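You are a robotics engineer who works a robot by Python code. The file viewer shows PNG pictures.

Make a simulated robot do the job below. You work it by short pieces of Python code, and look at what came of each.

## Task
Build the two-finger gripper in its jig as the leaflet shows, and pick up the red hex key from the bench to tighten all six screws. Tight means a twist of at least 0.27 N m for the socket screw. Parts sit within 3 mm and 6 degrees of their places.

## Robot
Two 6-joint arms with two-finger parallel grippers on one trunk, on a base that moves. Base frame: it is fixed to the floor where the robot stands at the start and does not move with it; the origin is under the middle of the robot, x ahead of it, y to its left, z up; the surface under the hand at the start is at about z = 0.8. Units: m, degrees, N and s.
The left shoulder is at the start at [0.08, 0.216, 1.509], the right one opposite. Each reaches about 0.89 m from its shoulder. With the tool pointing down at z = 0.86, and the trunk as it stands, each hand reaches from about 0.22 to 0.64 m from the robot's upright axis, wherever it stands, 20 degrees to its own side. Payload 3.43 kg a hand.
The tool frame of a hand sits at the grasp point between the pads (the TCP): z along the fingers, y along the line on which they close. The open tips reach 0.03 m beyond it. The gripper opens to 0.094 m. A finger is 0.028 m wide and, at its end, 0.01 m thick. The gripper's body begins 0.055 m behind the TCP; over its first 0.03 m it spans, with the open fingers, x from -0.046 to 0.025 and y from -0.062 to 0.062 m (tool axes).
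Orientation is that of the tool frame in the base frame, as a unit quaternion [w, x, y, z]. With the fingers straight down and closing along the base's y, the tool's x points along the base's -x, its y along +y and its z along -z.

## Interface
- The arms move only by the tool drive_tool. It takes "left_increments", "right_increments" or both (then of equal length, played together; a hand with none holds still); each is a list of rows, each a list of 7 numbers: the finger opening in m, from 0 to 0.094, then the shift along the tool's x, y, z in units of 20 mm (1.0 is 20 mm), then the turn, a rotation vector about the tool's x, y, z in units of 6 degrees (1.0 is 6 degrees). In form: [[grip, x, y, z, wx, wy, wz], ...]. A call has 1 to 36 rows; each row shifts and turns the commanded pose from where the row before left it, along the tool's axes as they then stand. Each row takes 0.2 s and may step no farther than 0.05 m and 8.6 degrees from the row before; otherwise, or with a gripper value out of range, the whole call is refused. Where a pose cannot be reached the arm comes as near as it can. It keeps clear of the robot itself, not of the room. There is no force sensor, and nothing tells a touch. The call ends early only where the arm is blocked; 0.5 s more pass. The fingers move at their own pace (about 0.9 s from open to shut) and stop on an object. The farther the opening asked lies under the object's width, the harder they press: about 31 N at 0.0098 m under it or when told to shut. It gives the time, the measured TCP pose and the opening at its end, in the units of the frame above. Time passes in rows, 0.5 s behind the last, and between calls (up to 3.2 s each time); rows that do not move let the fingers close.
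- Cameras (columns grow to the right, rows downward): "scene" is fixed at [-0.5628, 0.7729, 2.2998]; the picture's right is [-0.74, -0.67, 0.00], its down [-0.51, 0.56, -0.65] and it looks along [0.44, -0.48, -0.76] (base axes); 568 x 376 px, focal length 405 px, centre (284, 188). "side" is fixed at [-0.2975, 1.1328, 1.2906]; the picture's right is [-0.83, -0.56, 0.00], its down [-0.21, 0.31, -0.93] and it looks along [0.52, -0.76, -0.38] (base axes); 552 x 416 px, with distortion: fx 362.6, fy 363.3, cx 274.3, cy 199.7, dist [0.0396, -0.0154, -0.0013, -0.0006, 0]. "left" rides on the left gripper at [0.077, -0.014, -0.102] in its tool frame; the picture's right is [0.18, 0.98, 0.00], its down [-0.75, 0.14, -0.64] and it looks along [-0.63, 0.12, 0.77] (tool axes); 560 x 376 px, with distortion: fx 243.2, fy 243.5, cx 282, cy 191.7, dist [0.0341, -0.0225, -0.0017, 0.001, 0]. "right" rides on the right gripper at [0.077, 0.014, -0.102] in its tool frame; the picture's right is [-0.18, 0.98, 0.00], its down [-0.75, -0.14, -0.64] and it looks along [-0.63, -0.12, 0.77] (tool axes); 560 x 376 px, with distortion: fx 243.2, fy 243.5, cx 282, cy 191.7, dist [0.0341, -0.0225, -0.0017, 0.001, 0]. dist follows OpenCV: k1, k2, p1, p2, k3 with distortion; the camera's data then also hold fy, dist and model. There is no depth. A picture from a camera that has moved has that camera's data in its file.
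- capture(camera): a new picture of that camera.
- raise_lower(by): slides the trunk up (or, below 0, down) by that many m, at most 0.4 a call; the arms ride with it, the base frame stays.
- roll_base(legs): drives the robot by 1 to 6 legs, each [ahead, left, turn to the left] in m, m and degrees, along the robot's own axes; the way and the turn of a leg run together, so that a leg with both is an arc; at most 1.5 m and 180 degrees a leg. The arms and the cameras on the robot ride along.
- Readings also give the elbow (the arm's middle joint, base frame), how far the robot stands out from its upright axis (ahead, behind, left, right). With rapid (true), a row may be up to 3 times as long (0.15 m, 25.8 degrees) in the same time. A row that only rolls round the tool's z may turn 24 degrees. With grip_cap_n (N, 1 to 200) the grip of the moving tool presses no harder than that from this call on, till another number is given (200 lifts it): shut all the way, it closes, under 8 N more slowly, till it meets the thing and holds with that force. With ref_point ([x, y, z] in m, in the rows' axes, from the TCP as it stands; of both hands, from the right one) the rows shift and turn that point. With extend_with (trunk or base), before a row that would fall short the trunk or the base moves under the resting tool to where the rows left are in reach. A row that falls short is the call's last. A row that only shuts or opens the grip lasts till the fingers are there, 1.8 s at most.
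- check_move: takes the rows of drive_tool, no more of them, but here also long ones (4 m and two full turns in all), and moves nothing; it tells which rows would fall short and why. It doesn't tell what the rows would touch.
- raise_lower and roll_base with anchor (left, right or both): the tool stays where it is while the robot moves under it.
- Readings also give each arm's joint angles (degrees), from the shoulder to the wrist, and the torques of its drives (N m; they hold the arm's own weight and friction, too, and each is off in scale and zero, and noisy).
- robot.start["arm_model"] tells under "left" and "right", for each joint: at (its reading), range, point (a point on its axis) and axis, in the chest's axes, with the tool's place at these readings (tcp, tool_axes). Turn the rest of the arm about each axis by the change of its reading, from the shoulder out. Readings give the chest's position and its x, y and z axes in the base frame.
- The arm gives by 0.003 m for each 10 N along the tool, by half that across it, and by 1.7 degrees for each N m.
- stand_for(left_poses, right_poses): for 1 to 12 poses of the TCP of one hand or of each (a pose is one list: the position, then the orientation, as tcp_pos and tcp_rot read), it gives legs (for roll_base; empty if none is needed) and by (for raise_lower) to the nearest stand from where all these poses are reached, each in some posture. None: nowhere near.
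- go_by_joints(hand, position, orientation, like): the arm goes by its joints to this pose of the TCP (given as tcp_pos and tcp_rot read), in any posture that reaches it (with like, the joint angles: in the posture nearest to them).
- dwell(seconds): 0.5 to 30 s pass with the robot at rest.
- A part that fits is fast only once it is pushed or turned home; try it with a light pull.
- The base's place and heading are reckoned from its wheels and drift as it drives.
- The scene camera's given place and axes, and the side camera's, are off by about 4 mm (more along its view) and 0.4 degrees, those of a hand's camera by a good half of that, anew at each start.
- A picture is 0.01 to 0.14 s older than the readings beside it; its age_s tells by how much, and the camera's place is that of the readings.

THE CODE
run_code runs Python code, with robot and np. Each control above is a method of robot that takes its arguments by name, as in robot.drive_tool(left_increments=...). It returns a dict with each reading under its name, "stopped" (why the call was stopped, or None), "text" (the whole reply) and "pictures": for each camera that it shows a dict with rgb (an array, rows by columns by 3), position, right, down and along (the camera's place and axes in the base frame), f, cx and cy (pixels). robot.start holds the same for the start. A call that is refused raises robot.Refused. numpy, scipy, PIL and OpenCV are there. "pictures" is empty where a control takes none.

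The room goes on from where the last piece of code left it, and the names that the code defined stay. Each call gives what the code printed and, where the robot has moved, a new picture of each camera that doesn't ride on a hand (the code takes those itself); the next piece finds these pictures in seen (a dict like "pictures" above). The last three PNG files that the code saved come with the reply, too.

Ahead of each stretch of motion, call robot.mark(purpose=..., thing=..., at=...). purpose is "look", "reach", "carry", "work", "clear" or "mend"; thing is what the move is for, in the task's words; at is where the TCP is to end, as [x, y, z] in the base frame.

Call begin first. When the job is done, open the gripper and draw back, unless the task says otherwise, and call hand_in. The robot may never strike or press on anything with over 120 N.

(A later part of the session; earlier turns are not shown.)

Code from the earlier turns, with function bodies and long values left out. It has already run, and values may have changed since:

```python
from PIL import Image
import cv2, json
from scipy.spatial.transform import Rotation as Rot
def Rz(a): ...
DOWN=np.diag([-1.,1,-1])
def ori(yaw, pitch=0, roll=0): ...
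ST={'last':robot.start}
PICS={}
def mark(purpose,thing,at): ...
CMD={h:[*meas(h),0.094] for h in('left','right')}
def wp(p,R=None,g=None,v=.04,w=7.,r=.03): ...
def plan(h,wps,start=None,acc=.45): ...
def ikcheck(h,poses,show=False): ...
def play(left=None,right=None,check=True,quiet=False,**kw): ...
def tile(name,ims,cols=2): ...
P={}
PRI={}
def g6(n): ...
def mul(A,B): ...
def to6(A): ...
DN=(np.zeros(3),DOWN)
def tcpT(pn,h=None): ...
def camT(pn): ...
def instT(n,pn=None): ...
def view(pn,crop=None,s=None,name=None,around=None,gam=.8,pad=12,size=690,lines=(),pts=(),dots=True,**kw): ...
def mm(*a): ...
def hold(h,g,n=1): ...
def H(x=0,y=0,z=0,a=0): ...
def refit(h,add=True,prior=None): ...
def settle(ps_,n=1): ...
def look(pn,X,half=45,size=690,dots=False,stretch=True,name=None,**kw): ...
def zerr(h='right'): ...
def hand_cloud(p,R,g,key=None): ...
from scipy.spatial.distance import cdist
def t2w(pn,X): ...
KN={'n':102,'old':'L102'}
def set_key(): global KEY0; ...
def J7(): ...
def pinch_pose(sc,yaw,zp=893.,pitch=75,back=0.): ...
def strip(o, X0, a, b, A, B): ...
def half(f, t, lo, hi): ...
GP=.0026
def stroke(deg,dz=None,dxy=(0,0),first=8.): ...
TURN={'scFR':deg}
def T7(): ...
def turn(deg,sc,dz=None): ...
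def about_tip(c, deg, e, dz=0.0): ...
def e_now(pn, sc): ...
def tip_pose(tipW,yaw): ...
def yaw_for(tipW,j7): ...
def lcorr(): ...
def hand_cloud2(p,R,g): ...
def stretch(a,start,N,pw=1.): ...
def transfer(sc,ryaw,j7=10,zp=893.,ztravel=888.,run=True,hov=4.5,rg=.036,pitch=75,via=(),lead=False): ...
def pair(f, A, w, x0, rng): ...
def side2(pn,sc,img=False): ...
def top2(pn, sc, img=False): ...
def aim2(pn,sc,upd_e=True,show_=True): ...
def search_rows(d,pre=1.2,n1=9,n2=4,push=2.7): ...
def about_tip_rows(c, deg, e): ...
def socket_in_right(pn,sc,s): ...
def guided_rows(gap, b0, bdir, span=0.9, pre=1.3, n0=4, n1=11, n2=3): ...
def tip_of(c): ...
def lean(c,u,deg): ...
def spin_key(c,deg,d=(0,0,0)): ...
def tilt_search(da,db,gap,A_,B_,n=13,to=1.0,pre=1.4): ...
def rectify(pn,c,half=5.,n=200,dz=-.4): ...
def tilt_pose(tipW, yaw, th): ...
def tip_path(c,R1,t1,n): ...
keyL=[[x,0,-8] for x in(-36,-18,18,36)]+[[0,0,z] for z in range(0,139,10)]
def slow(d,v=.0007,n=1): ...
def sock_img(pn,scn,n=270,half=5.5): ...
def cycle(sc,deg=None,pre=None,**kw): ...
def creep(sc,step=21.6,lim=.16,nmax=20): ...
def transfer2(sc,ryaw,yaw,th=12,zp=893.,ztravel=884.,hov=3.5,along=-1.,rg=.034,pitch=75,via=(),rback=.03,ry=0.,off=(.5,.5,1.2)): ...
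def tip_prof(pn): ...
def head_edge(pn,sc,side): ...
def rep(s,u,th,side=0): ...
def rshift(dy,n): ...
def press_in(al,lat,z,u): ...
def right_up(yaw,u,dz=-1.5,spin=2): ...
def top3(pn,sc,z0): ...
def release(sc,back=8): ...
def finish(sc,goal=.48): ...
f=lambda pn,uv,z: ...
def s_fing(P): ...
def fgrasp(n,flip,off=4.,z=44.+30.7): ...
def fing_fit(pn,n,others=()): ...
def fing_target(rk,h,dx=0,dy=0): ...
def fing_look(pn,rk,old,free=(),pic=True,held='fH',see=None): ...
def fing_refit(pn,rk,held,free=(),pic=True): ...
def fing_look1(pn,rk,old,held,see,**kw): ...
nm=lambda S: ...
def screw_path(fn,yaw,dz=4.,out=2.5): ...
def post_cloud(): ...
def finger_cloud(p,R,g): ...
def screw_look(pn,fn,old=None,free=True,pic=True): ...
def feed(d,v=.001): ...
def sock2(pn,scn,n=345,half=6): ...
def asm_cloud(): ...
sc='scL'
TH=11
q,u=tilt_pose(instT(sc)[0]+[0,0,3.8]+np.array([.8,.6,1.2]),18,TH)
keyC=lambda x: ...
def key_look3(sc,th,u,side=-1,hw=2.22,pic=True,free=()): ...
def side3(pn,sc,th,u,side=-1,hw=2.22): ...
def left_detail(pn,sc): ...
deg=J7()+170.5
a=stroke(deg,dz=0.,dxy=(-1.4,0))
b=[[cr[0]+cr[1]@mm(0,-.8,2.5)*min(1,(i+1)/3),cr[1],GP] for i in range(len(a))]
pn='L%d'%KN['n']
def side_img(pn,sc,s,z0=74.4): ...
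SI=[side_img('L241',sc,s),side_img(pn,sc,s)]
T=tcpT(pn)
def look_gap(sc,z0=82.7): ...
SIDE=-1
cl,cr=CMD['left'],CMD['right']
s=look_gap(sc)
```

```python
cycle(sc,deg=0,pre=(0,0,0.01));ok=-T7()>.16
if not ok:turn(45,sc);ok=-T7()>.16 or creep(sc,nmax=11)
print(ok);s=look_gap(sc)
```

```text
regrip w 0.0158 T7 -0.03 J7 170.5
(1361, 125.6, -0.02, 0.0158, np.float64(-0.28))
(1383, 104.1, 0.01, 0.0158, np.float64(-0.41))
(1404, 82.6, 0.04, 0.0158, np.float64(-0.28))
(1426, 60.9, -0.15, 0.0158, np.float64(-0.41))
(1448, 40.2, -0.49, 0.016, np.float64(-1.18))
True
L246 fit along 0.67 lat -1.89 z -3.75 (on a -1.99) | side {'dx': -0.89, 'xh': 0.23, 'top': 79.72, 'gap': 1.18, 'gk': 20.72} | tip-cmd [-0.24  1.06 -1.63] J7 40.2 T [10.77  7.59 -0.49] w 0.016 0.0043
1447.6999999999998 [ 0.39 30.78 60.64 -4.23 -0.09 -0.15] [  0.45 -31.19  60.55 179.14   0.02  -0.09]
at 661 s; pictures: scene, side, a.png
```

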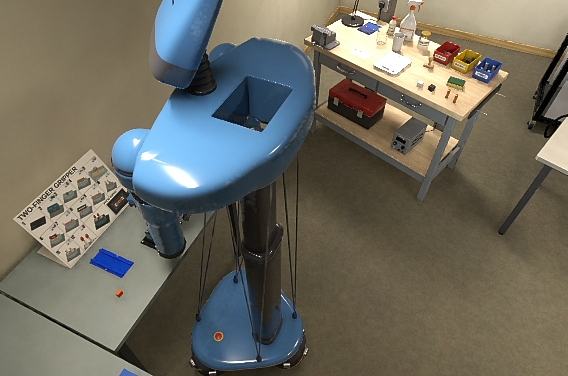

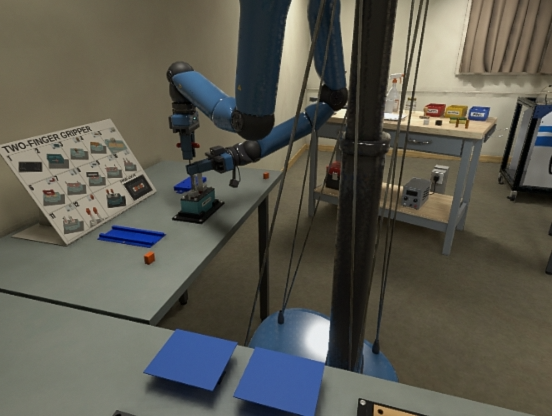

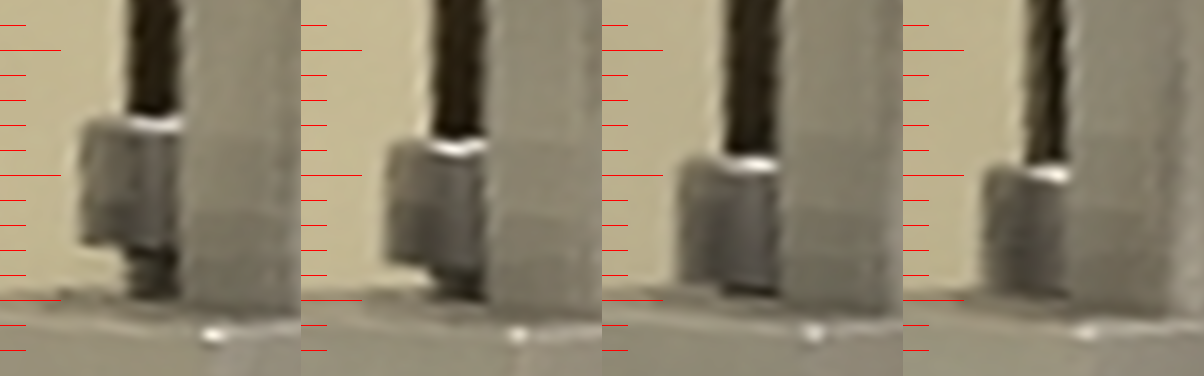

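```python
c=CMD['left'];mark('clear','socket screw of the left finger',c[0]);a=[[c[0],c[1]@Rz(-9),0]]*3;play(left=a,right=hold('right',.08,3),quiet=True,grip_cap_n=200);TURN[sc]-=9
KN['obs_same']=False;PRI['fL.a']=(-3,4.);PRI['fR.a']=(180,4.);P[sc+'.z']=79.6;s=key_look3(sc,0,u,free=['fL','fR'],pic=False);pn='L%d'%KN['n'];print(g6('house').round(2),g6('fL').round(2),g6('fR').round(2))
tile('a.png',[look(pn,instT(sc)[0]+[0,-15,5],half=50,dots=True),look(pn+'o',instT(sc)[0]+[0,-10,25],half=85,dots=True)])
T=mul(tcpT(pn),DN);print('e',(T[1].T@(instT('fL')[0]+[0,0,79.6-60.6-3.2]-T[0])).round(2));left_detail(pn,sc)
```

```text
L247 fit along 0.77 lat -1.05 z -2.60 (on a -1.29) | side {'dx': -0.13, 'xh': 0.95, 'top': 79.78, 'gap': 1.3, 'gk': 2.25} | tip-cmd [-0.12  0.51 -0.37] J7 48.3 T [8.85 7.14 0.  ] w 0.0155 0.0809
[ 0.19  0.26  0.01 -0.38 -0.    0.  ] [ 0.65 31.39 60.67 -5.23 -0.1  -0.09] [  0.19 -30.39  60.44 179.48   0.1   -0.  ]
e [   0.61   -0.12 -137.73]
     [276 277 278 279 280 281 282 283 284 285 286 287 288 289]
[[ 79  84  80  76  75  73  69  67  74  83  90  96  87  72  61]
 [ 80  87  85  82  76  71  66  65  71  78  86  94  92  86  78]
 [ 81  88  87  84  74  67  64  63  69  75  84  90  88  89  87]
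 [ 82  89  89  84  70  60  59  59  65  71  81  87  85  85  83]
 [ 83  88  89  85  64  53  52  55  63  66  74  79  81  81  79]
 [ 84  87  89  84  60  47  46  51  59  63  68  75  79  78  74]
 [ 85  86  88  81  53  38  40  47  52  57  64  72  78  76  73]
 [ 86  87  87  79  50  43  47  50  52  56  64  70  76  75  74]
 [ 87  86  87  80  60  62  63  63  61  61  62  68  73  74  74]
 [ 88  86  87  86  75  73  81  90  88  77  69  70  71  71  71]
 [ 89  88  88  85  72  60  81 106  99  90  78  71  70  70  70]
 [ 90  88  88  82  64  44  48  60  62  73  80  77  71  69  71]
 [ 91  88  88  80  60  42  37  36  40  53  74  80  71  69  72]
 [ 92  86  87  81  60  42  39  40  42  46  68  81  71  69  75]
 [ 93  86  86  82  64  43  38  39  42  45  65  80  72  70  75]
 [ 94  86  87  84  71  51  39  38  42  49  69  78  73  72  81]
 [ 95  84  86  79  66  54  41  38  44  55  72  76  74  75  81]]
tip [array([283.21,  89.6 ]), array([283.56,  87.73])] shaft [283.3   99.16] [42. 49. 48. 39. 37. 45. 58. 72. 68. 56.] head [281.95  91.16] [281.98  86.52] hole [281.99  85.38]
at 662 s; pictures: scene, side, a.png
```

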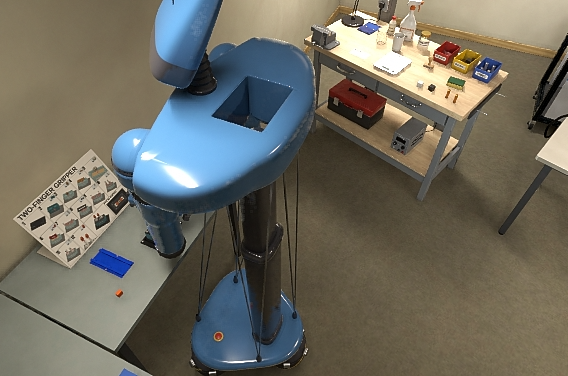

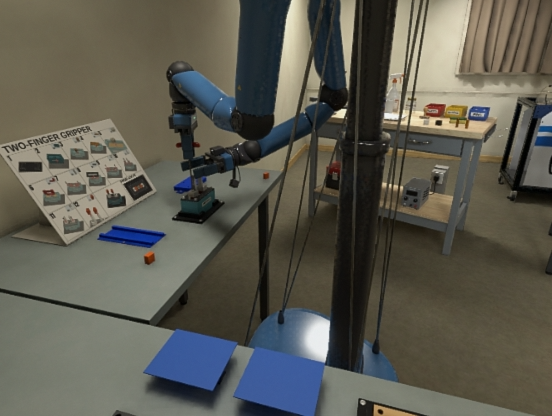

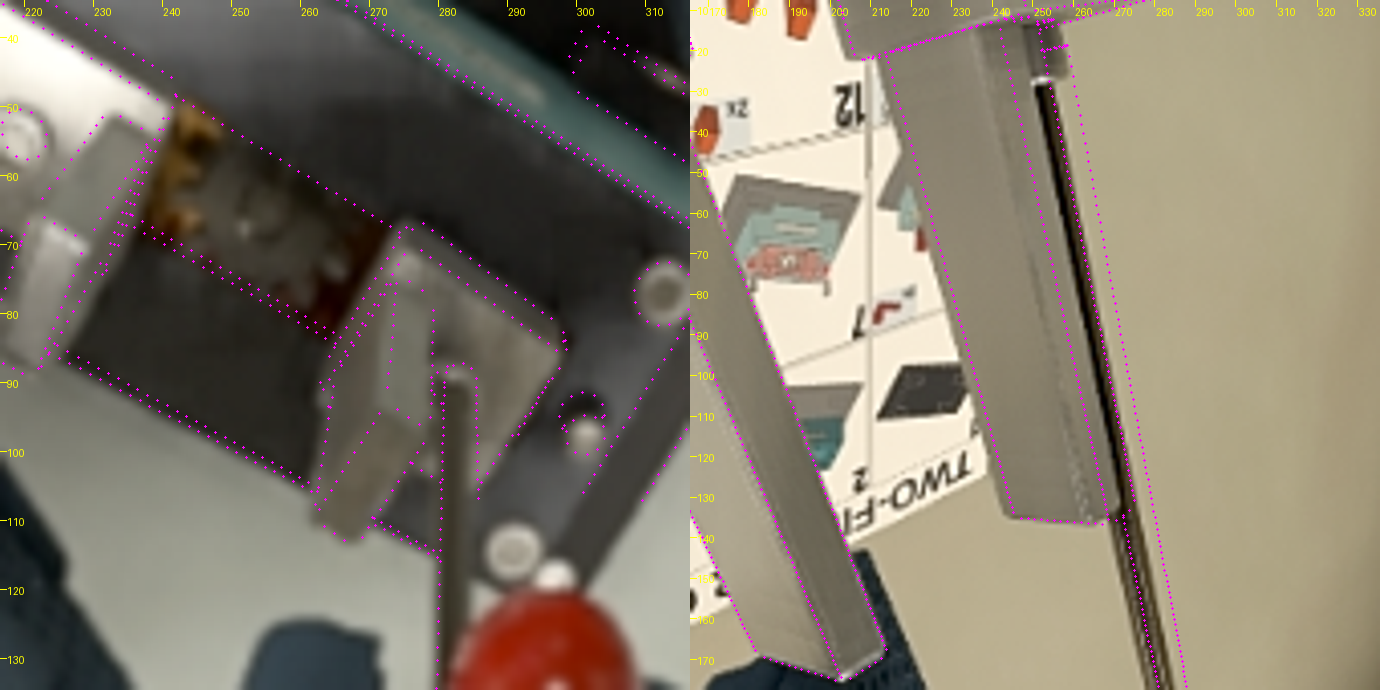

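```python
TIPT=np.array([.4,-.1,-137.4]);set_key();sc='scR'
for k,v in zip('xyz',[g6('fR')[0],g6('fR')[1],82.75]):P['scR.'+k]=v
for k,v in zip('xyz',[.5,31.2,79.6]):P['scL.'+k]=v
q,u=tilt_pose(instT(sc)[0]+[0,0,3.8]+np.array([1.2,-.3,1.2]),33,TH);q[0]=q[0]+mm(u*-1.);cl=CMD['left'];t0=tip_of(cl);t1=tip_of(q);w_=np.array([-u[1],u[0],0])
T=plan('left',[wp(mm(t0+[0,0,6]),v=.003,r=0),wp(mm(t0[0],t0[1]+1,898),v=.008,r=.004),wp(mm(t0[0]-24,t0[1]+1,899),ori(22),v=.012,r=.011),wp(mm(t1[0]-24,t1[1]-3,900),q[1],v=.016,r=.011),wp(mm(t1[0],t1[1]-2,900),v=.01,r=.004),wp(mm(t1),v=.003)],start=[mm(t0),cl[1],cl[2]])
bL=settle([[p-mm(R@DOWN@TIPT),R,g] for p,R,g in T]);cr=CMD['right'];pp,Rp=pinch_pose(sc,50,950,84)
n=len(bL);f_=np.clip((np.arange(n)-4)/(n-10),0,1);f_=f_*f_*(3-2*f_);rv=Rot.from_matrix(cr[1].T@Rp).as_rotvec()
aR=[[cr[0]+(pp-cr[0])*f,cr[1]@Rot.from_rotvec(rv*f).as_matrix(),.08] for f in f_]
print(n,ikcheck('left',bL),ikcheck('right',aR))
print([int(cdist(np.vstack([hand_cloud2(*aR[i]),finger_cloud(*aR[i])]),hand_cloud(*bL[i],keyL)).min()) for i in range(n)])
print([round(float(cdist(keyC(x),post_cloud()).min()),1) for x in bL]);print([int(cdist(np.vstack([hand_cloud(*x),finger_cloud(*x)]),asm_cloud()).min()) for x in aR])
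```

```text
14 5.084650976404243e-11 6.593208888360584e-13
[33, 35, 38, 32, 25, 26, 22, 18, 22, 30, 33, 32, 31, 31]
[7.9, 7.6, 8.7, 8.3, 14.2, 15.6, 20.3, 15.4, 14.7, 11.2, 10.4, 9.7, 8.5, 8.5]
[12, 12, 12, 12, 12, 12, 21, 21, 25, 25, 25, 25, 25, 25]
at 662 s; pictures: none, as the robot has not moved
```

```python
mark('carry','red hex key',bL[-1][0]);play(left=bL,right=aR,quiet=True);refit('left');refit('right');KN['obs_same']=False
s=key_look3(sc,TH,u,side=1,free=['fL','fR']);pn='L%d'%KN['n'];print(g6('house').round(2),g6('fL').round(2),g6('fR').round(2),s['a'],socket_in_right(pn,sc,s));left_detail(pn,sc)
tile('b.png',[look(pn,instT(sc)[0]+[0,25,0],half=65,dots=True),look(pn+'o',instT(sc)[0]+[0,0,20],half=70,dots=True)])
```

```text
L248 fit along -2.48 lat 0.62 z 4.88 (on a 1.07) | side {'dx': 0.13, 'xh': 1.4, 'top': 80.75, 'gap': 9.23, 'gk': 302.87} | tip-cmd [ 0.34  0.92 -0.01] J7 76.7 T [9.87 7.21 0.  ] w 0.0155 0.0809
[ 0.26  0.61  0.01 -0.5  -0.   -0.  ] [ 0.36 31.12 60.47 -0.9  -0.    0.07] [ -0.19 -30.26  60.63 179.86   0.12  -0.12] [ 0.6914 -0.7224  0.    ] [ 3.606  -0.8917 26.7228]
     [276 277 278 279 280 281 282 283 284 285 286 287 288 289]
[[ 79 155 150 145 142 136 134 135 133 136 134 141 167 187 190]
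 [ 80 148 143 135 130 124 121 121 118 124 117 111 134 173 184]
 [ 81 143 135 128 121 113 115 123 134 148 138 119 116 148 169]
 [ 82 144 134 125 116 112 126 150 179 208 194 160 125 123 150]
 [ 83 146 135 128 118 119 147 184 201 207 210 206 164 125 133]
 [ 84 152 142 134 124 124 144 155 166 174 176 185 187 141 122]
 [ 85 155 146 139 128 120 123 124 156 173 166 151 166 139 108]
 [ 86 156 146 141 132 116 100 101 140 164 153 125 135 120  86]
 [ 87 155 144 141 134 114  98  99 116 120 109 101 124 101  71]
 [ 88 152 142 139 133 121 107 114 132 108 103 105 112  79  62]
 [ 89 135 138 138 135 126 109  99 111  97  91  83  71  56  61]
 [ 90 107 126 136 134 119  94  74  77  75  65  54  52  62  68]
 [ 91  86 102 122 129 102  66  52  57  59  50  52  65  73  73]
 [ 92  80  85 100 114  89  56  48  55  58  58  68  76  75  74]
 [ 93  81  80  84  92  78  54  49  56  63  72  78  77  74  75]
 [ 94  81  80  81  80  68  52  48  55  64  75  79  76  76  77]
 [ 95  80  81  81  78  65  50  48  56  67  79  81  78  79  82]]
tip [array([282.11,  91.12]), array([282.45,  89.26])] shaft [282.09 100.77] [149. 135.  89.  52.  47.  53.  64.  81.  90.  90.] head [283.43  86.09] [283.71  81.81] hole [283.9   79.01]
at 665 s; pictures: scene, side, a.png, b.png
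```

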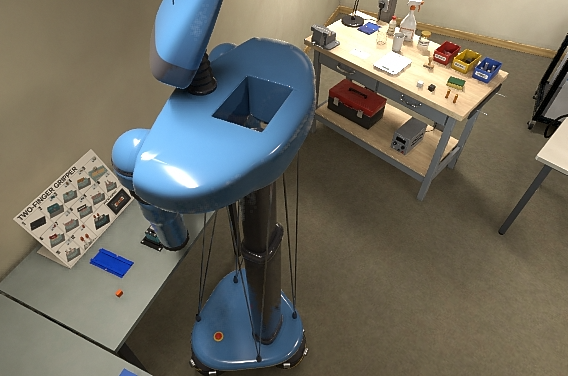

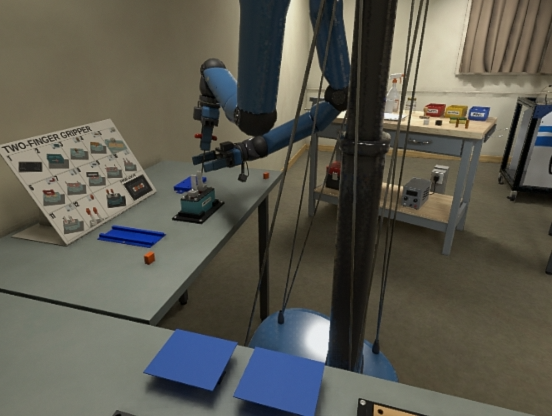

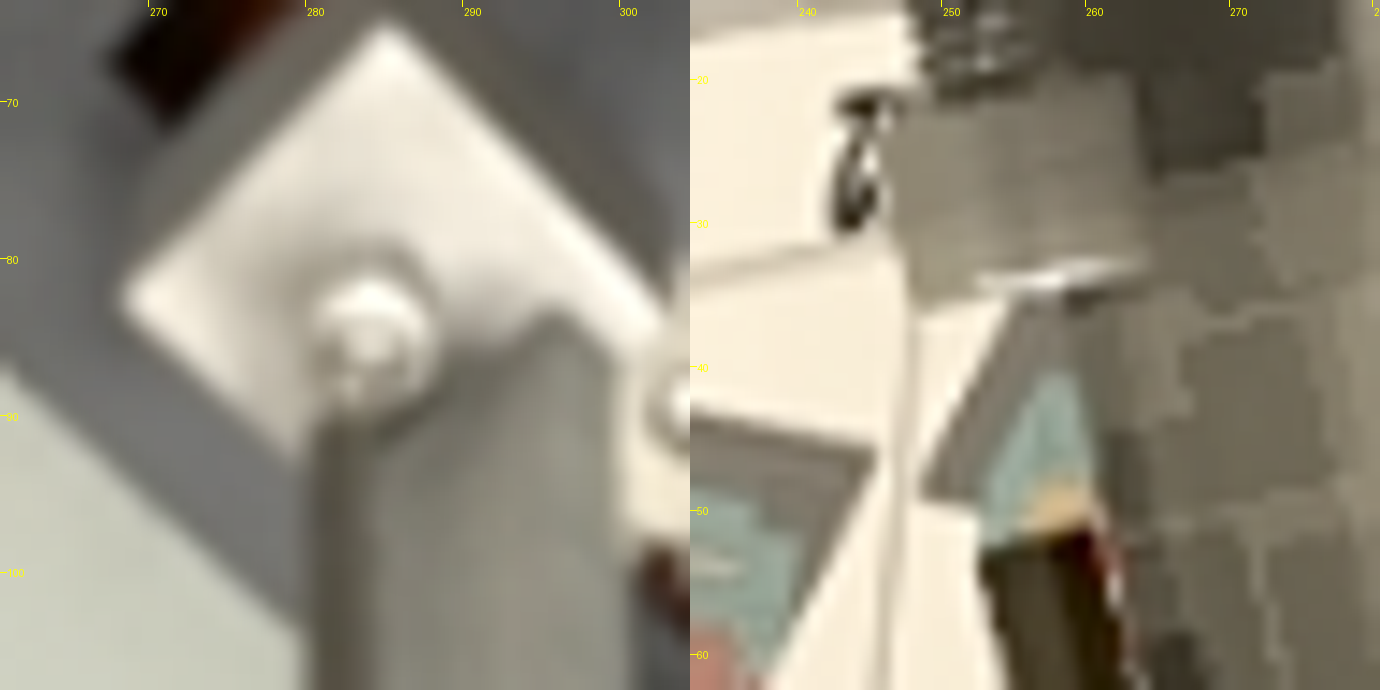

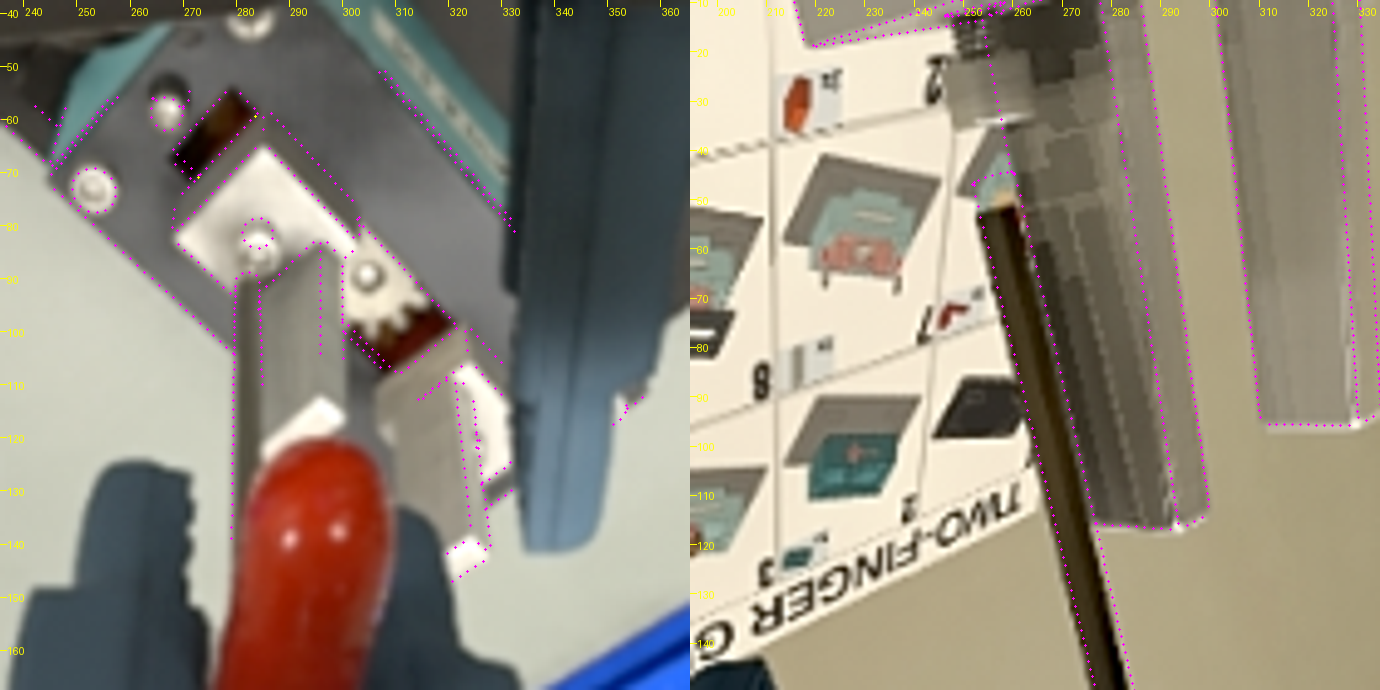

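```python
print(zerr('left'),ST['last']['left_joint angles'],[(q,round(P[q+'.z'],2)) for q in('L231','L239','L241','L244','L246','L247','L248')],[(q,round(P[q+'o.z'],2)) for q in('L231','L244','L247','L248')])
def side_big(pn,sc,a,A=(-10,10),B=(-10,14)):
    o=pn+'o';c=instT(sc)[0];A_=np.arange(A[0],A[1]+.01,.04);B_=np.arange(B[0],B[1]+.01,.04);S=strip(o,c,a,np.array([0,0,1.]),A_,B_)[::-1];S=np.clip((S-S.min())/(S.max()-S.min())*255,0,255).astype(np.uint8).copy()
    for x in range(A[0],A[1]):cv2.line(S,(int((x-A[0])/.04),0),(int((x-A[0])/.04),8 if x else 30),(255,0,0),1)
    for z in range(B[0],B[1]):cv2.line(S,(0,int((B[1]-z)/.04)),(8 if z else 30,int((B[1]-z)/.04)),(255,0,0),1)
    return S
Image.fromarray(side_big('L248',sc,s['a'])).save('a.png')
tile('b.png',[view(q,crop=(255,105,325,175),s=460/70,dots=False) for q in('L231','L247','L248')],3)
print(camT('L248o')[0]-instT(sc)[0])
```

```text
-0.7846572875285229 [-48.0, 6.0, 0.0, 105.2, -11.6, -108.9, 76.7] [('L231', np.float64(-0.15)), ('L239', np.float64(-0.03)), ('L241', np.float64(0.28)), ('L244', np.float64(-0.84)), ('L246', np.float64(-0.63)), ('L247', np.float64(0.02)), ('L248', np.float64(0.28))] [('L231', np.float64(-2.11)), ('L244', np.float64(-1.98)), ('L247', np.float64(-2.16)), ('L248', np.float64(-1.78))]
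[-99.5151 -95.2433  -0.601 ]
at 665 s; pictures: a.png, b.png
```

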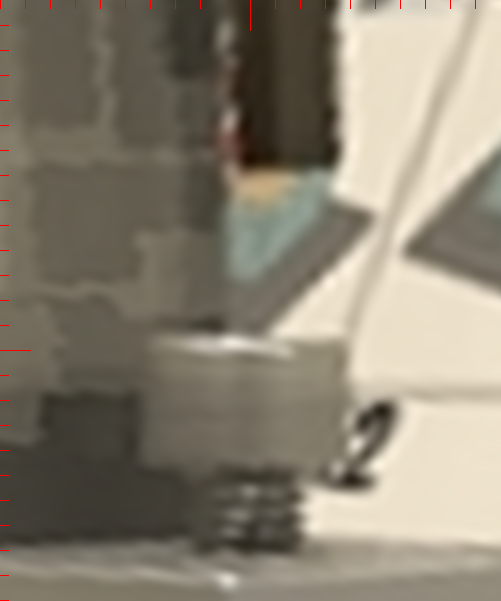

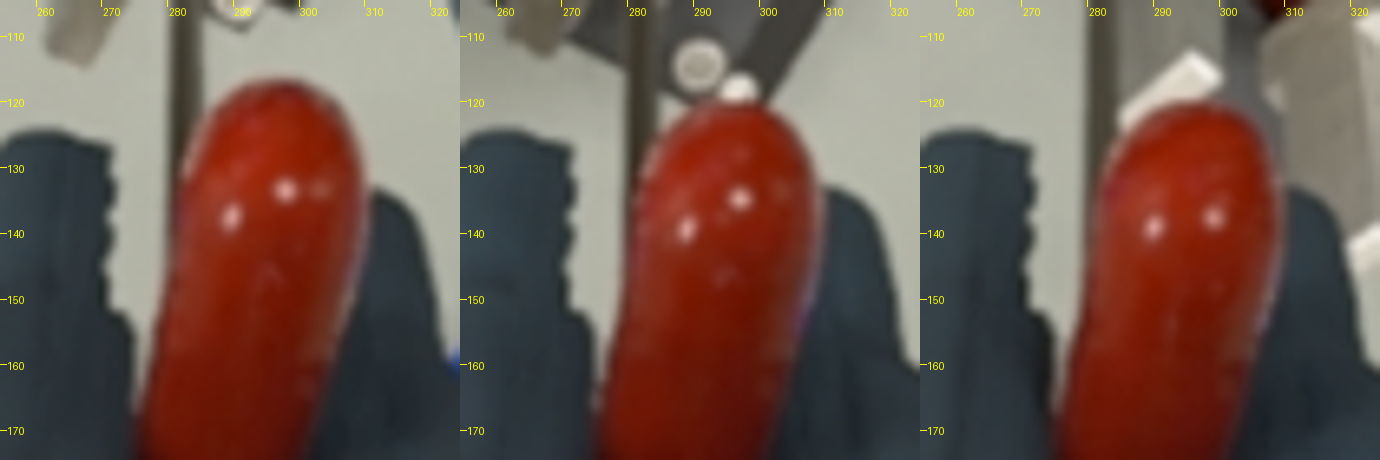

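```python
TIPT=np.array([-.1,-.1,-134.9]);set_key();P['scR.x'],P['scR.y'],P['scR.z']=-.55,-30.1,83.0
def side3(pn,sc,th,u,side=-1,hw=2.05):
    o=pn+'o';c=instT(sc)[0];v=(c-camT(o)[0])*[1,1,0];D=np.linalg.norm(v);v/=D;a=np.array([v[1],-v[0],0]);up=np.array([0,0,1.])
    A=np.arange(-10,10.01,.05);B=np.arange(-8,18.01,.05);S=strip(o,c,a,up,A,B);t=t2w(pn,TIPT)-c;rng=lambda x,m:(x-m,x+m)
    e1=half(S[(B>-4.2)&(B<-2.6)].mean(0),A,*rng(-4.1,1.5))[0];e2=half(S[(B>-1.5)&(B<-.5)].mean(0),A,*rng(4.1,1.5))[0];xh=(e1+e2)/2
    b0=max(t[2],0)+1.5;sl=np.tan(np.radians(th))*(u@a);f=S[(B>b0)&(B<b0+3)].mean(0).mean(1);x0=t@a+xh+sl*3
    k=np.convolve(f,np.ones(70)/70,'same');m=abs(A-x0)<1.5;xc=A[m][k[m].argmin()];F=S[(B>b0)&(B<b0+3)].mean(0);s1=half(F,A,*rng(xc-hw,.8))[0];s2=half(F,A,*rng(xc+hw,.8))[0];xs=(s1+s2)/2-sl*(b0+1.5-t[2])
    zt=half(S[:,(A>xh+2.3)&(A<xh+3.3)].mean(1),B,-1.5,1.5)[0];zk,gk=half(S[:,abs(A-xs)<1.2].mean(1),B,max(zt+.7,t[2]-1.8),max(zt+1.5,t[2]+1.8))
    return dict(a=a,dx=xs-xh,xh=xh,wh=e2-e1,ws=s2-s1,top=g6(sc)[2]+zt,gap=zk-zt+.4*th/11)
dd=t2w('L248',TIPT)-instT(sc)[0];s=side3('L248',sc,TH,u);print(dd@u,dd@w_,dd[2],dd@s['a'],s)
al=dd@u;lat=(s['dx']-al*(u@s['a']))/(w_@s['a']);print(al,lat)
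mark('work','socket screw of the right finger',CMD['left'][0]+mm(0,0,-10))
c=CMD['left'];d=u*(-1.-al)-w_*lat*.9;a=settle(plan('left',[wp(c[0]+mm(d+[0,0,-3.6]),v=.0015,r=0),wp(c[0]+mm(d+[0,0,-5.6]),v=.0006)]))
play(left=a,quiet=True);s=key_look3(sc,TH,u)
```

```text
-1.9681370775403182 1.2750113922779749 6.985463525271257 1.628463076745375 {'a': array([ 0.6952, -0.7188,  0.    ]), 'dx': np.float64(1.7573452485314274), 'xh': np.float64(0.5200817663557777), 'wh': np.float64(8.254913911284753), 'ws': np.float64(4.167215629153619), 'top': np.float64(83.15540731082413), 'gap': np.float64(7.1444483617037395)}
-1.9681370775403182 1.4063261003473546
L249 fit along -1.65 lat 0.00 z 0.73 (on a 0.32) | side {'dx': 0.31, 'xh': 0.48, 'wh': 8.34, 'ws': 4.15, 'top': 83.36, 'gap': 1.18} | tip-cmd [ 0.99  1.33 -0.67] J7 77.1 T [ 9.54  7.04 -0.01] w 0.0155 0.0809
at 667 s; pictures: scene, side, a.png
```

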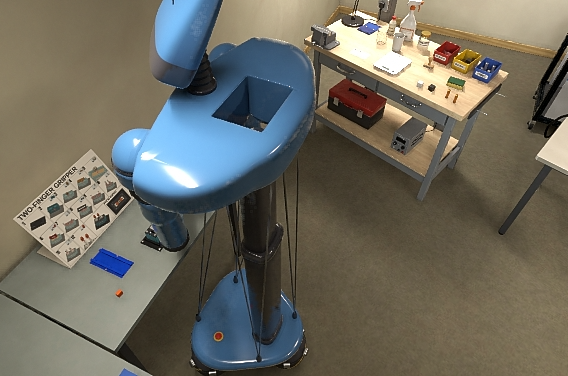

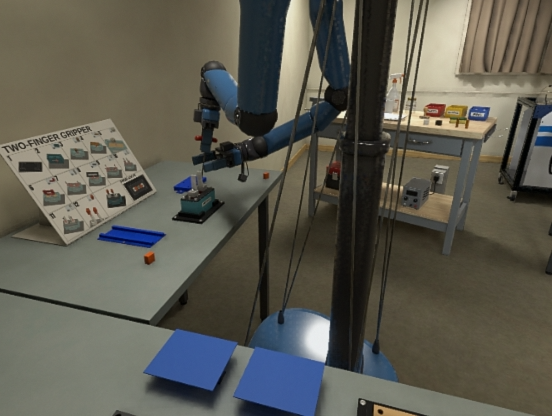

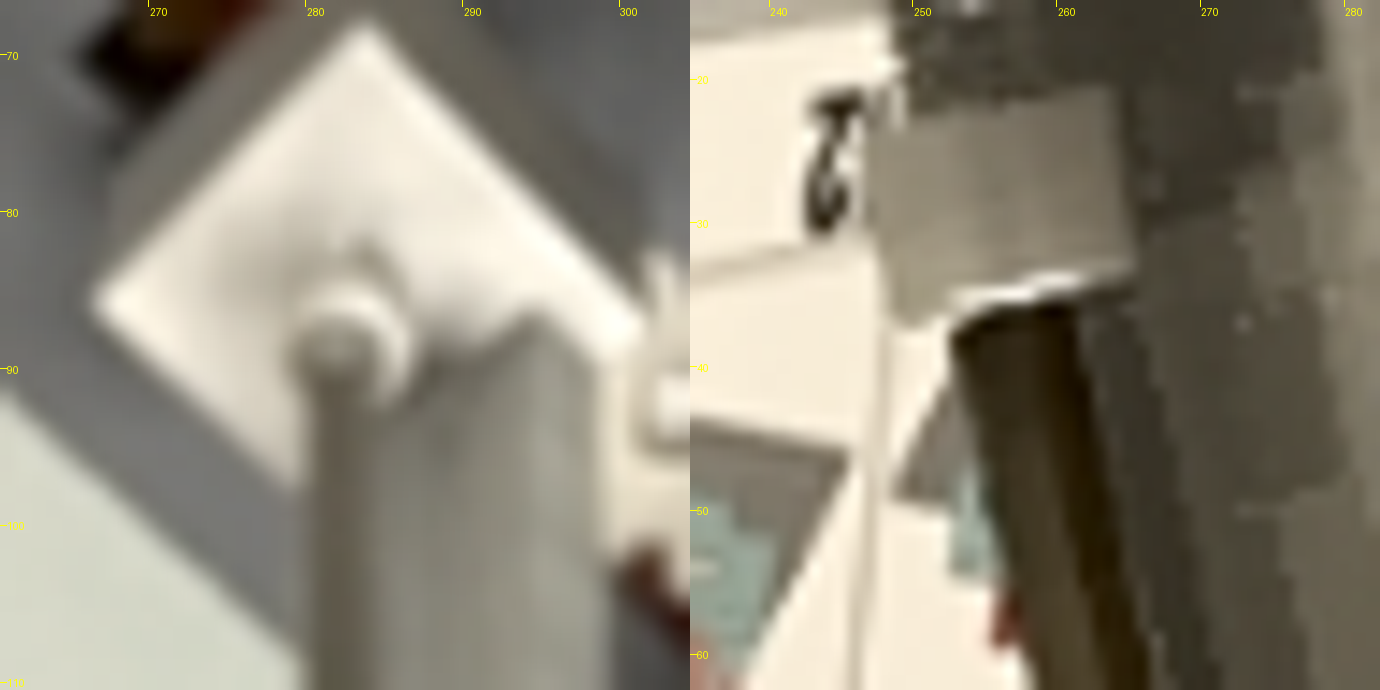

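```python
import inspect
robot.mark(purpose='work',thing='hex key into the right finger screw',at=list(CMD['left'][0]))
c=CMD['left'];cr=CMD['right']
Lp=settle(plan('left',[wp(c[0]+mm(u*0.8+[0,0,-.5]),v=.0004),wp(c[0]+mm(u*0.85+[0,0,-1.1]),v=.0004)]),1)
Rp=[[cr[0]+cr[1]@mm(0,-.7*f,2.6*f),cr[1],cr[2]] for f in np.minimum(1,np.arange(1,len(Lp)+1)/4)]
play(left=Lp,right=Rp,quiet=True)
s=key_look3(sc,TH,u)
```

```text
L250 fit along -0.29 lat 0.16 z 0.72 (on a 0.22) | side {'dx': 0.02, 'xh': 0.57, 'wh': 8.36, 'ws': 4.33, 'top': 83.23, 'gap': 1.16} | tip-cmd [0.57 0.79 0.43] J7 77.2 T [10.53  7.15 -0.03] w 0.0155 0.0809
at 668 s; pictures: scene, side, a.png
```

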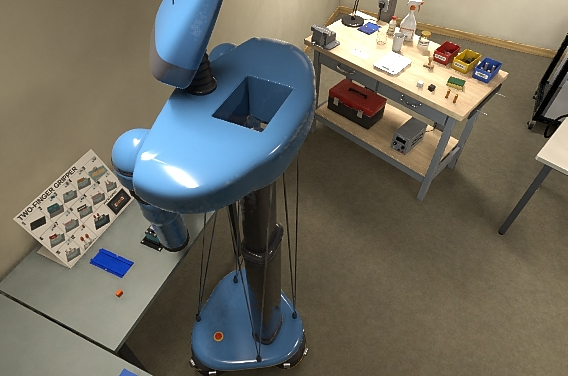

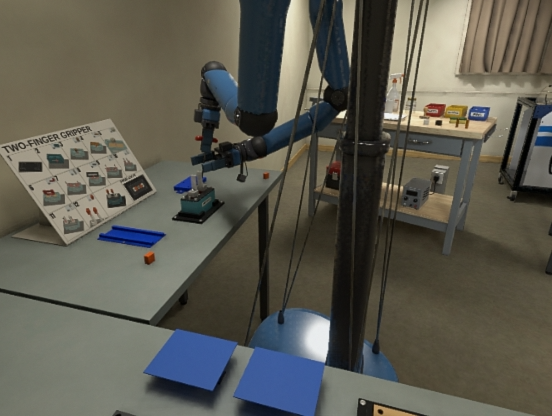

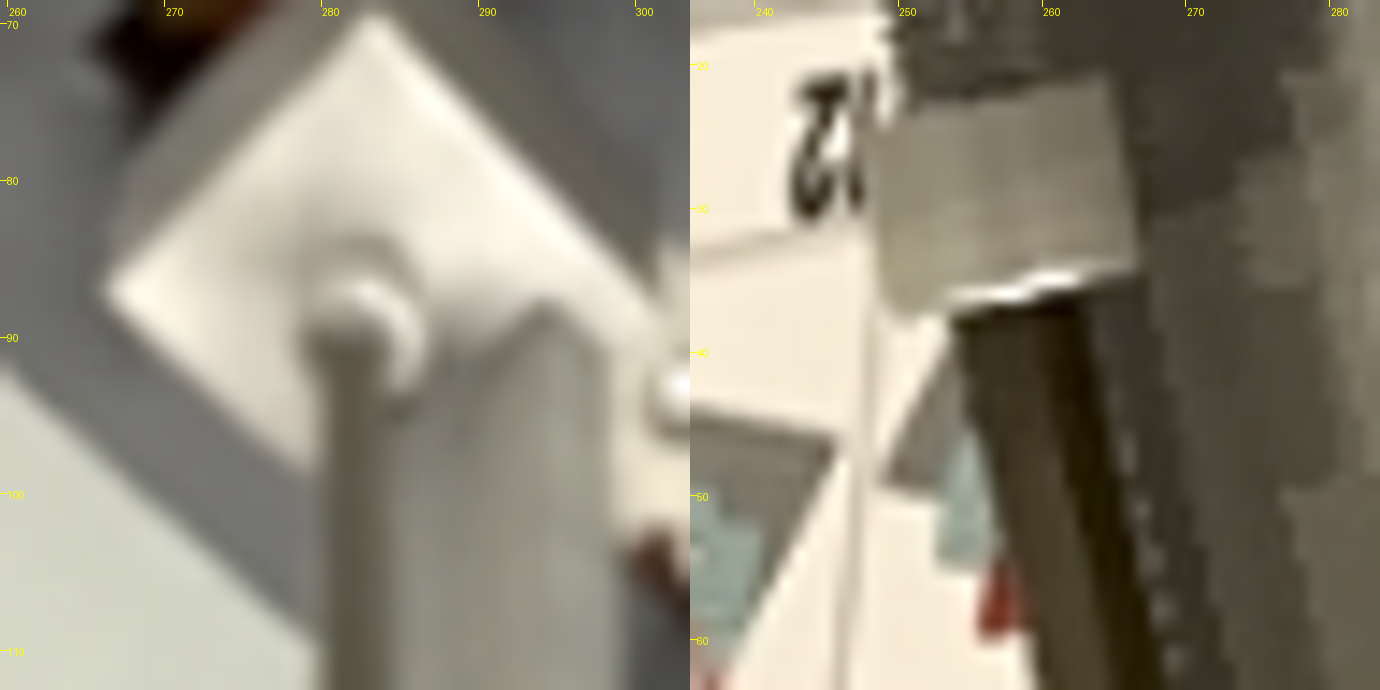

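```python
KN['obs_same']=False
s=key_look3(sc,TH,u,pic=False)
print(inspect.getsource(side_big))
side_big('L251',sc) if True else None
```

```text
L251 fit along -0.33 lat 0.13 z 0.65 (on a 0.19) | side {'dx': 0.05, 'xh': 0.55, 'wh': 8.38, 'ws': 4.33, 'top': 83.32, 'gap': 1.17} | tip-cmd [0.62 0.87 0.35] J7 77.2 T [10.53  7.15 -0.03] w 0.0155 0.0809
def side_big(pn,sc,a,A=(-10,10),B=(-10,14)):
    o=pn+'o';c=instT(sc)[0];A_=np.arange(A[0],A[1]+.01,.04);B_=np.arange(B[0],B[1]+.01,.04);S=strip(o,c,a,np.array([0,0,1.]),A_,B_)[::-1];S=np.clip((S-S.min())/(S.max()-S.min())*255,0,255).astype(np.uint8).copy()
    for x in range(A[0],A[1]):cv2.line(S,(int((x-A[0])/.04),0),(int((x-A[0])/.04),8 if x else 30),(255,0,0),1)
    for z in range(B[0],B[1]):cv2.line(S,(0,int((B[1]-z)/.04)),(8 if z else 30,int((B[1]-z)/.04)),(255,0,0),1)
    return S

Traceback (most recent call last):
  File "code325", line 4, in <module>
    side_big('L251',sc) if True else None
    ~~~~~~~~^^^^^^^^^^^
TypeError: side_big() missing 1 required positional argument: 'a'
at 668 s; pictures: none, as the robot has not moved
```

```python
ims=[side_big(p,sc,s['a']) for p in ['L249','L251']]
from PIL import Image
Image.fromarray(np.hstack(ims)).save('a.png')
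print(s['a'],s['a']@u)
for p in ['L248','L249','L250','L251']:
    c=PICS[p]['cmd'];print(p,(c[0]*1e3).round(2),(tcpT(p)[0]).round(2),(t2w(p,TIPT)-instT(sc)[0]).round(2))
```

```text
[ 0.697  -0.7171  0.    ] -0.19397060735720253
L248 [ 371.06  -41.47 1029.58] [ 371.29  -40.82 1029.52] [2.27 0.04 6.98]
L249 [ 369.56  -40.94 1023.98] [ 370.43  -39.75 1023.28] [1.43 1.   0.73]
L250 [ 368.85  -41.4  1022.88] [ 369.22  -40.87 1023.25] [ 0.29 -0.    0.72]
L251 [ 368.85  -41.4  1022.88] [ 369.26  -40.79 1023.18] [0.35 0.07 0.65]
at 668 s; pictures: a.png
```

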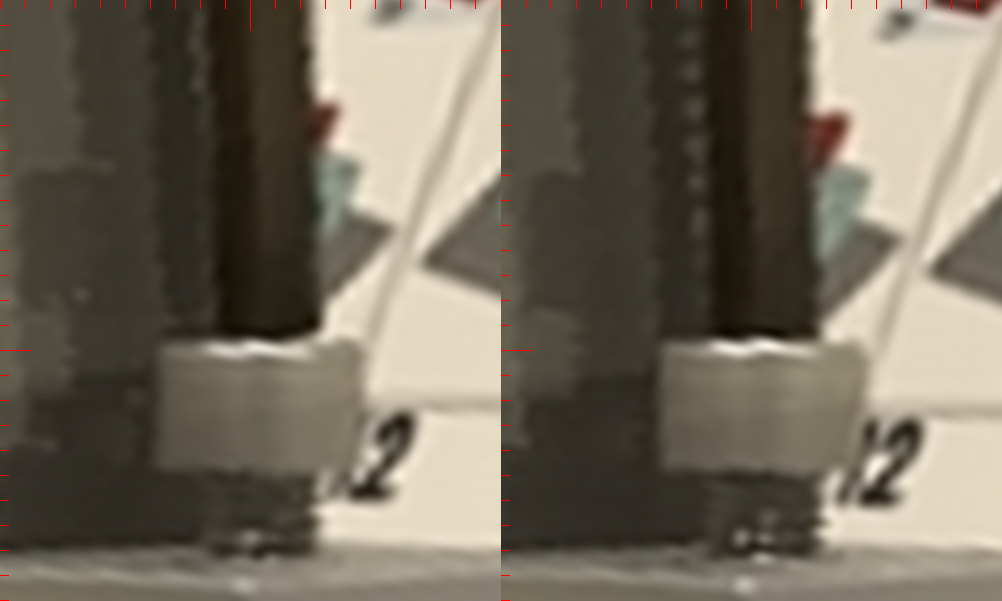

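```python
play(left=slow(-u*.25+[0,0,-1.0],v=.0004),quiet=True)
s=key_look3(sc,TH,u,pic=False)
Image.fromarray(np.hstack([side_big(p,sc,s['a']) for p in ['L251','L%d'%KN['n']]])).save('a.png')
```

```text
L252 fit along -0.24 lat 0.25 z 0.75 (on a 0.29) | side {'dx': 0.1, 'xh': 0.51, 'wh': 8.28, 'ws': 4.35, 'top': 83.2, 'gap': 1.19} | tip-cmd [0.47 0.58 1.45] J7 77.3 T [9.05 6.19 0.  ] w 0.0155 0.0809
at 669 s; pictures: scene, side, a.png
```

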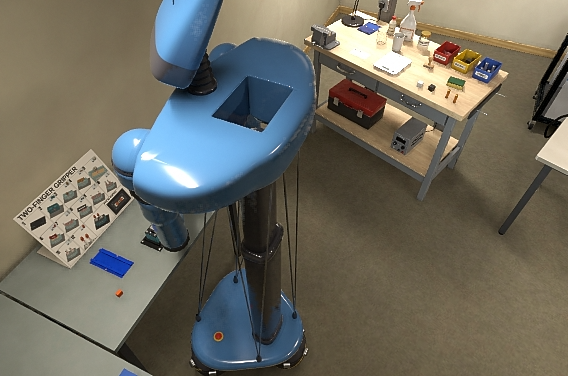

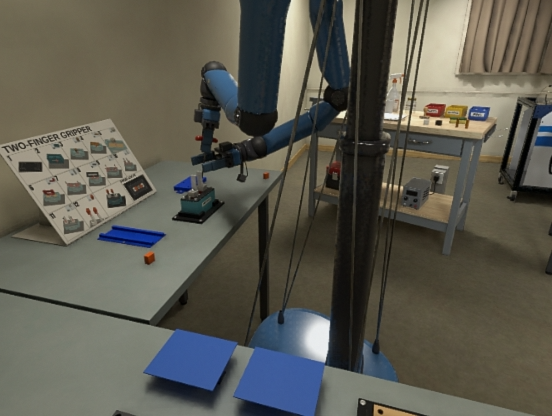

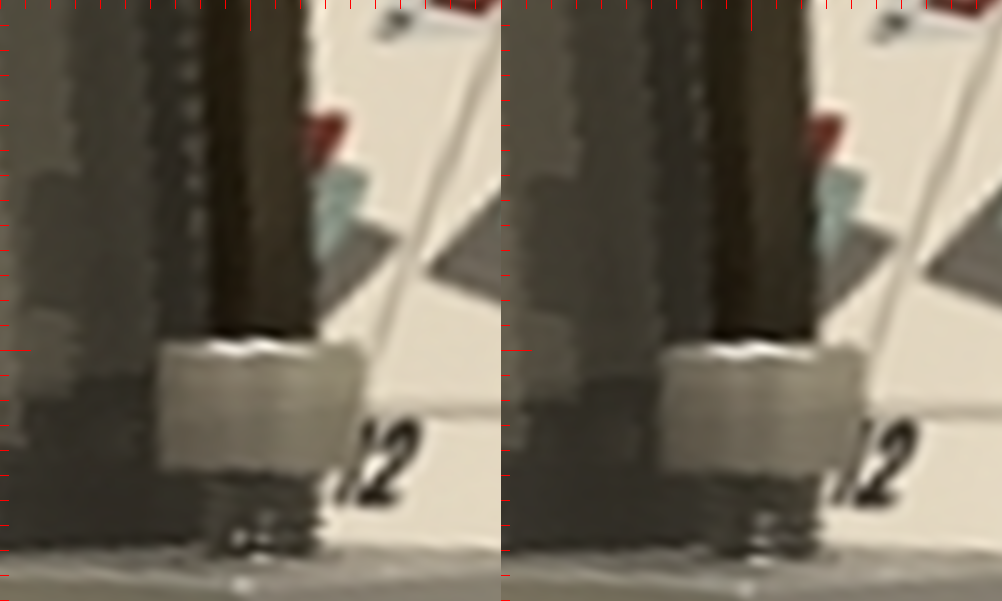

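```python
c=CMD['left'];p=c[0]
play(left=settle(plan('left',[wp(p+mm(-u*.2+[0,0,1.7]),v=.0008,r=0),wp(p+mm(-u*1.1-w_*.15+[0,0,1.7]),v=.0005,r=0),wp(p+mm(-u*1.0-w_*.15+[0,0,0.0]),v=.0005)])),quiet=True)
s=key_look3(sc,TH,u,pic=False)
Image.fromarray(np.hstack([side_big(p,sc,s['a']) for p in ['L252','L%d'%KN['n']]])).save('a.png')
```

```text
L253 fit along -1.14 lat 0.04 z 0.74 (on a 0.26) | side {'dx': 0.03, 'xh': 0.5, 'wh': 8.28, 'ws': 4.28, 'top': 83.21, 'gap': 1.19} | tip-cmd [0.28 0.57 1.44] J7 77.3 T [8.82 6.45 0.02] w 0.0155 0.0809
at 671 s; pictures: scene, side, a.png
```

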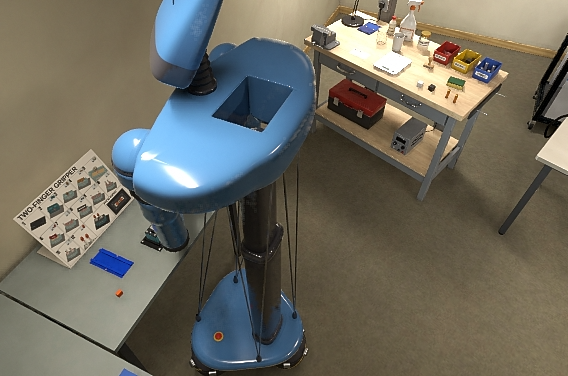

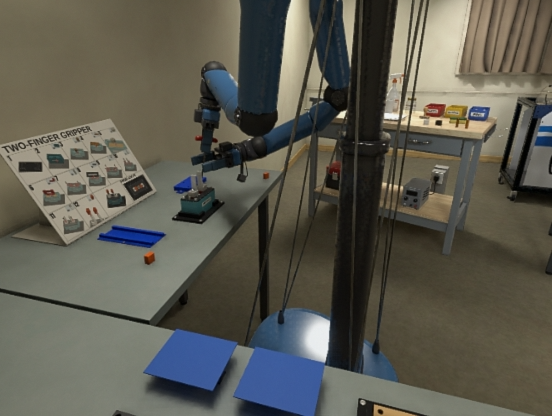

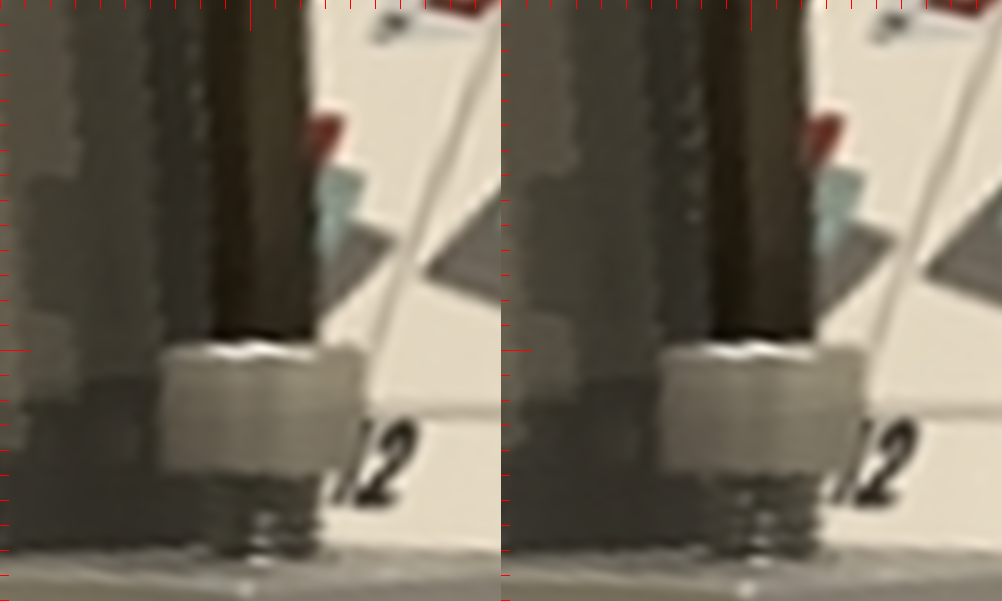

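```python
print(g6('scR'),g6('fR'),g6('house'),instT('scR')[0])
print(camT('L253')[0]-instT('scR')[0],camT('L253o')[0]-instT('scR')[0])
```

```text
[ -0.55 -30.1   83.     0.     0.     0.  ] [ -0.1881 -30.2563  60.6325 179.8562   0.1241  -0.1246] [ 0.284   0.5707  0.0133 -0.4268 -0.0004  0.0044] [390.7259 -26.7098 890.1531]
[-90.7733 -76.4235 216.5719] [-96.0542 -93.1756  -1.1406]
at 671 s; pictures: none, as the robot has not moved
```

```python
X=instT('scR')[0]
tile('a.png',[look(p,X,half=11,size=460) for p in ['L247','L248','L249','L250','L252','L253']],cols=3)
for p in ['L248','L249','L253']:left_detail(p,'scR')
```

```text
[276 277 278 279 280 281 282 283 284 285 286 287 288 289]
[[ 79 155 150 145 142 136 134 135 133 136 134 141 167 187 190]
 [ 80 148 143 135 130 124 121 121 118 124 117 111 134 173 184]
 [ 81 143 135 128 121 113 115 123 134 148 138 119 116 148 169]
 [ 82 144 134 125 116 112 126 150 179 208 194 160 125 123 150]
 [ 83 146 135 128 118 119 147 184 201 207 210 206 164 125 133]
 [ 84 152 142 134 124 124 144 155 166 174 176 185 187 141 122]
 [ 85 155 146 139 128 120 123 124 156 173 166 151 166 139 108]
 [ 86 156 146 141 132 116 100 101 140 164 153 125 135 120  86]
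 [ 87 155 144 141 134 114  98  99 116 120 109 101 124 101  71]
 [ 88 152 142 139 133 121 107 114 132 108 103 105 112  79  62]
 [ 89 135 138 138 135 126 109  99 111  97  91  83  71  56  61]
 [ 90 107 126 136 134 119  94  74  77  75  65  54  52  62  68]
 [ 91  86 102 122 129 102  66  52  57  59  50  52  65  73  73]
 [ 92  80  85 100 114  89  56  48  55  58  58  68  76  75  74]
 [ 93  81  80  84  92  78  54  49  56  63  72  78  77  74  75]
 [ 94  81  80  81  80  68  52  48  55  64  75  79  76  76  77]
 [ 95  80  81  81  78  65  50  48  56  67  79  81  78  79  82]]
tip [array([282.2 ,  91.47]), array([282.55,  89.59])] shaft [282.2  101.25] [149. 135.  89.  52.  47.  53.  64.  81.  90.  90.] head [284.11  85.91] [284.38  81.62] hole [284.55  78.82]
     [276 277 278 279 280 281 282 283 284 285 286 287 288 289]
[[ 79 173 171 167 160 158 159 163 167 169 172 178 180 180 181]
 [ 80 162 160 156 148 148 151 157 162 161 165 173 178 180 180]
 [ 81 153 151 148 141 142 145 154 154 152 162 174 180 182 183]
 [ 82 147 143 140 133 132 134 147 132 124 148 170 181 184 184]
 [ 83 140 134 131 124 121 123 126 116 104 121 156 176 181 181]
 [ 84 136 130 126 117 117 124 130 129 118 113 134 166 174 171]
 [ 85 136 131 126 119 126 141 157 163 154 130 124 154 162 160]
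 [ 86 141 137 131 126 139 152 166 179 189 166 132 138 142 141]
 [ 87 149 144 138 128 127 120 122 131 155 175 155 126 118 119]
 [ 88 154 149 140 119  99  96 102  97 105 148 170 124  96  96]
 [ 89 156 151 137 105  83  88  96  89  87 126 157 107  73  74]
 [ 90 158 154 139 102  73  68  72  71  77 113 134  85  54  59]
 [ 91 159 156 147 117  79  56  54  59  75 107 105  65  55  63]
 [ 92 157 155 153 134  93  58  53  60  76  90  74  57  64  70]
 [ 93 153 154 152 139 100  62  53  58  64  69  65  67  69  71]
 [ 94 137 149 147 136  99  62  53  58  62  67  71  72  69  68]
 [ 95 108 132 140 133  97  60  53  58  64  71  74  75  71  69]]
tip [array([282.2 ,  91.47]), array([282.55,  89.59])] shaft [282.2  101.25] [96. 87. 72. 55. 53. 56. 65. 78. 86. 90.] head [282.53  89.27] [282.83  84.96] hole [283.04  82.03]
     [276 277 278 279 280 281 282 283 284 285 286 287 288 289]
[[ 79 173 173 169 163 160 161 164 169 173 179 183 182 182 182]
 [ 80 162 162 158 150 149 151 158 162 165 172 178 181 184 184]
 [ 81 152 153 150 141 141 145 151 156 160 168 178 183 184 187]
 [ 82 147 145 142 132 130 133 134 137 144 162 178 185 187 190]
 [ 83 143 139 134 123 116 110 105 100 105 137 173 185 186 187]
 [ 84 140 135 128 116 114 116 118 115 109 120 156 177 180 178]
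 [ 85 140 134 124 115 123 135 142 140 132 121 138 163 167 166]
 [ 86 145 139 129 125 144 158 167 173 177 155 134 144 149 149]
 [ 87 153 149 138 132 142 139 131 149 190 202 158 129 127 127]
 [ 88 160 154 139 116  98  87  84  93 139 189 166 116 103 106]
 [ 89 163 157 135 100  70  67  72  69  90 149 165 108  78  83]
 [ 90 164 159 138  98  64  58  62  61  73 124 144  90  57  65]
 [ 91 165 162 147 107  70  53  53  55  74 114 114  68  52  64]
 [ 92 165 163 155 126  86  57  52  57  73  98  86  59  60  69]
 [ 93 165 162 158 139  98  61  52  58  66  78  74  67  69  71]
 [ 94 155 159 153 139 100  62  53  56  60  68  74  73  72  71]
 [ 95 127 148 149 137  99  62  53  57  61  69  76  76  73  71]]
tip [array([282.2 ,  91.47]), array([282.55,  89.59])] shaft [282.2  101.25] [92. 85. 71. 55. 52. 56. 66. 81. 91. 91.] head [282.51  89.91] [282.82  85.62] hole [283.03  82.64]
at 671 s; pictures: a.png
```

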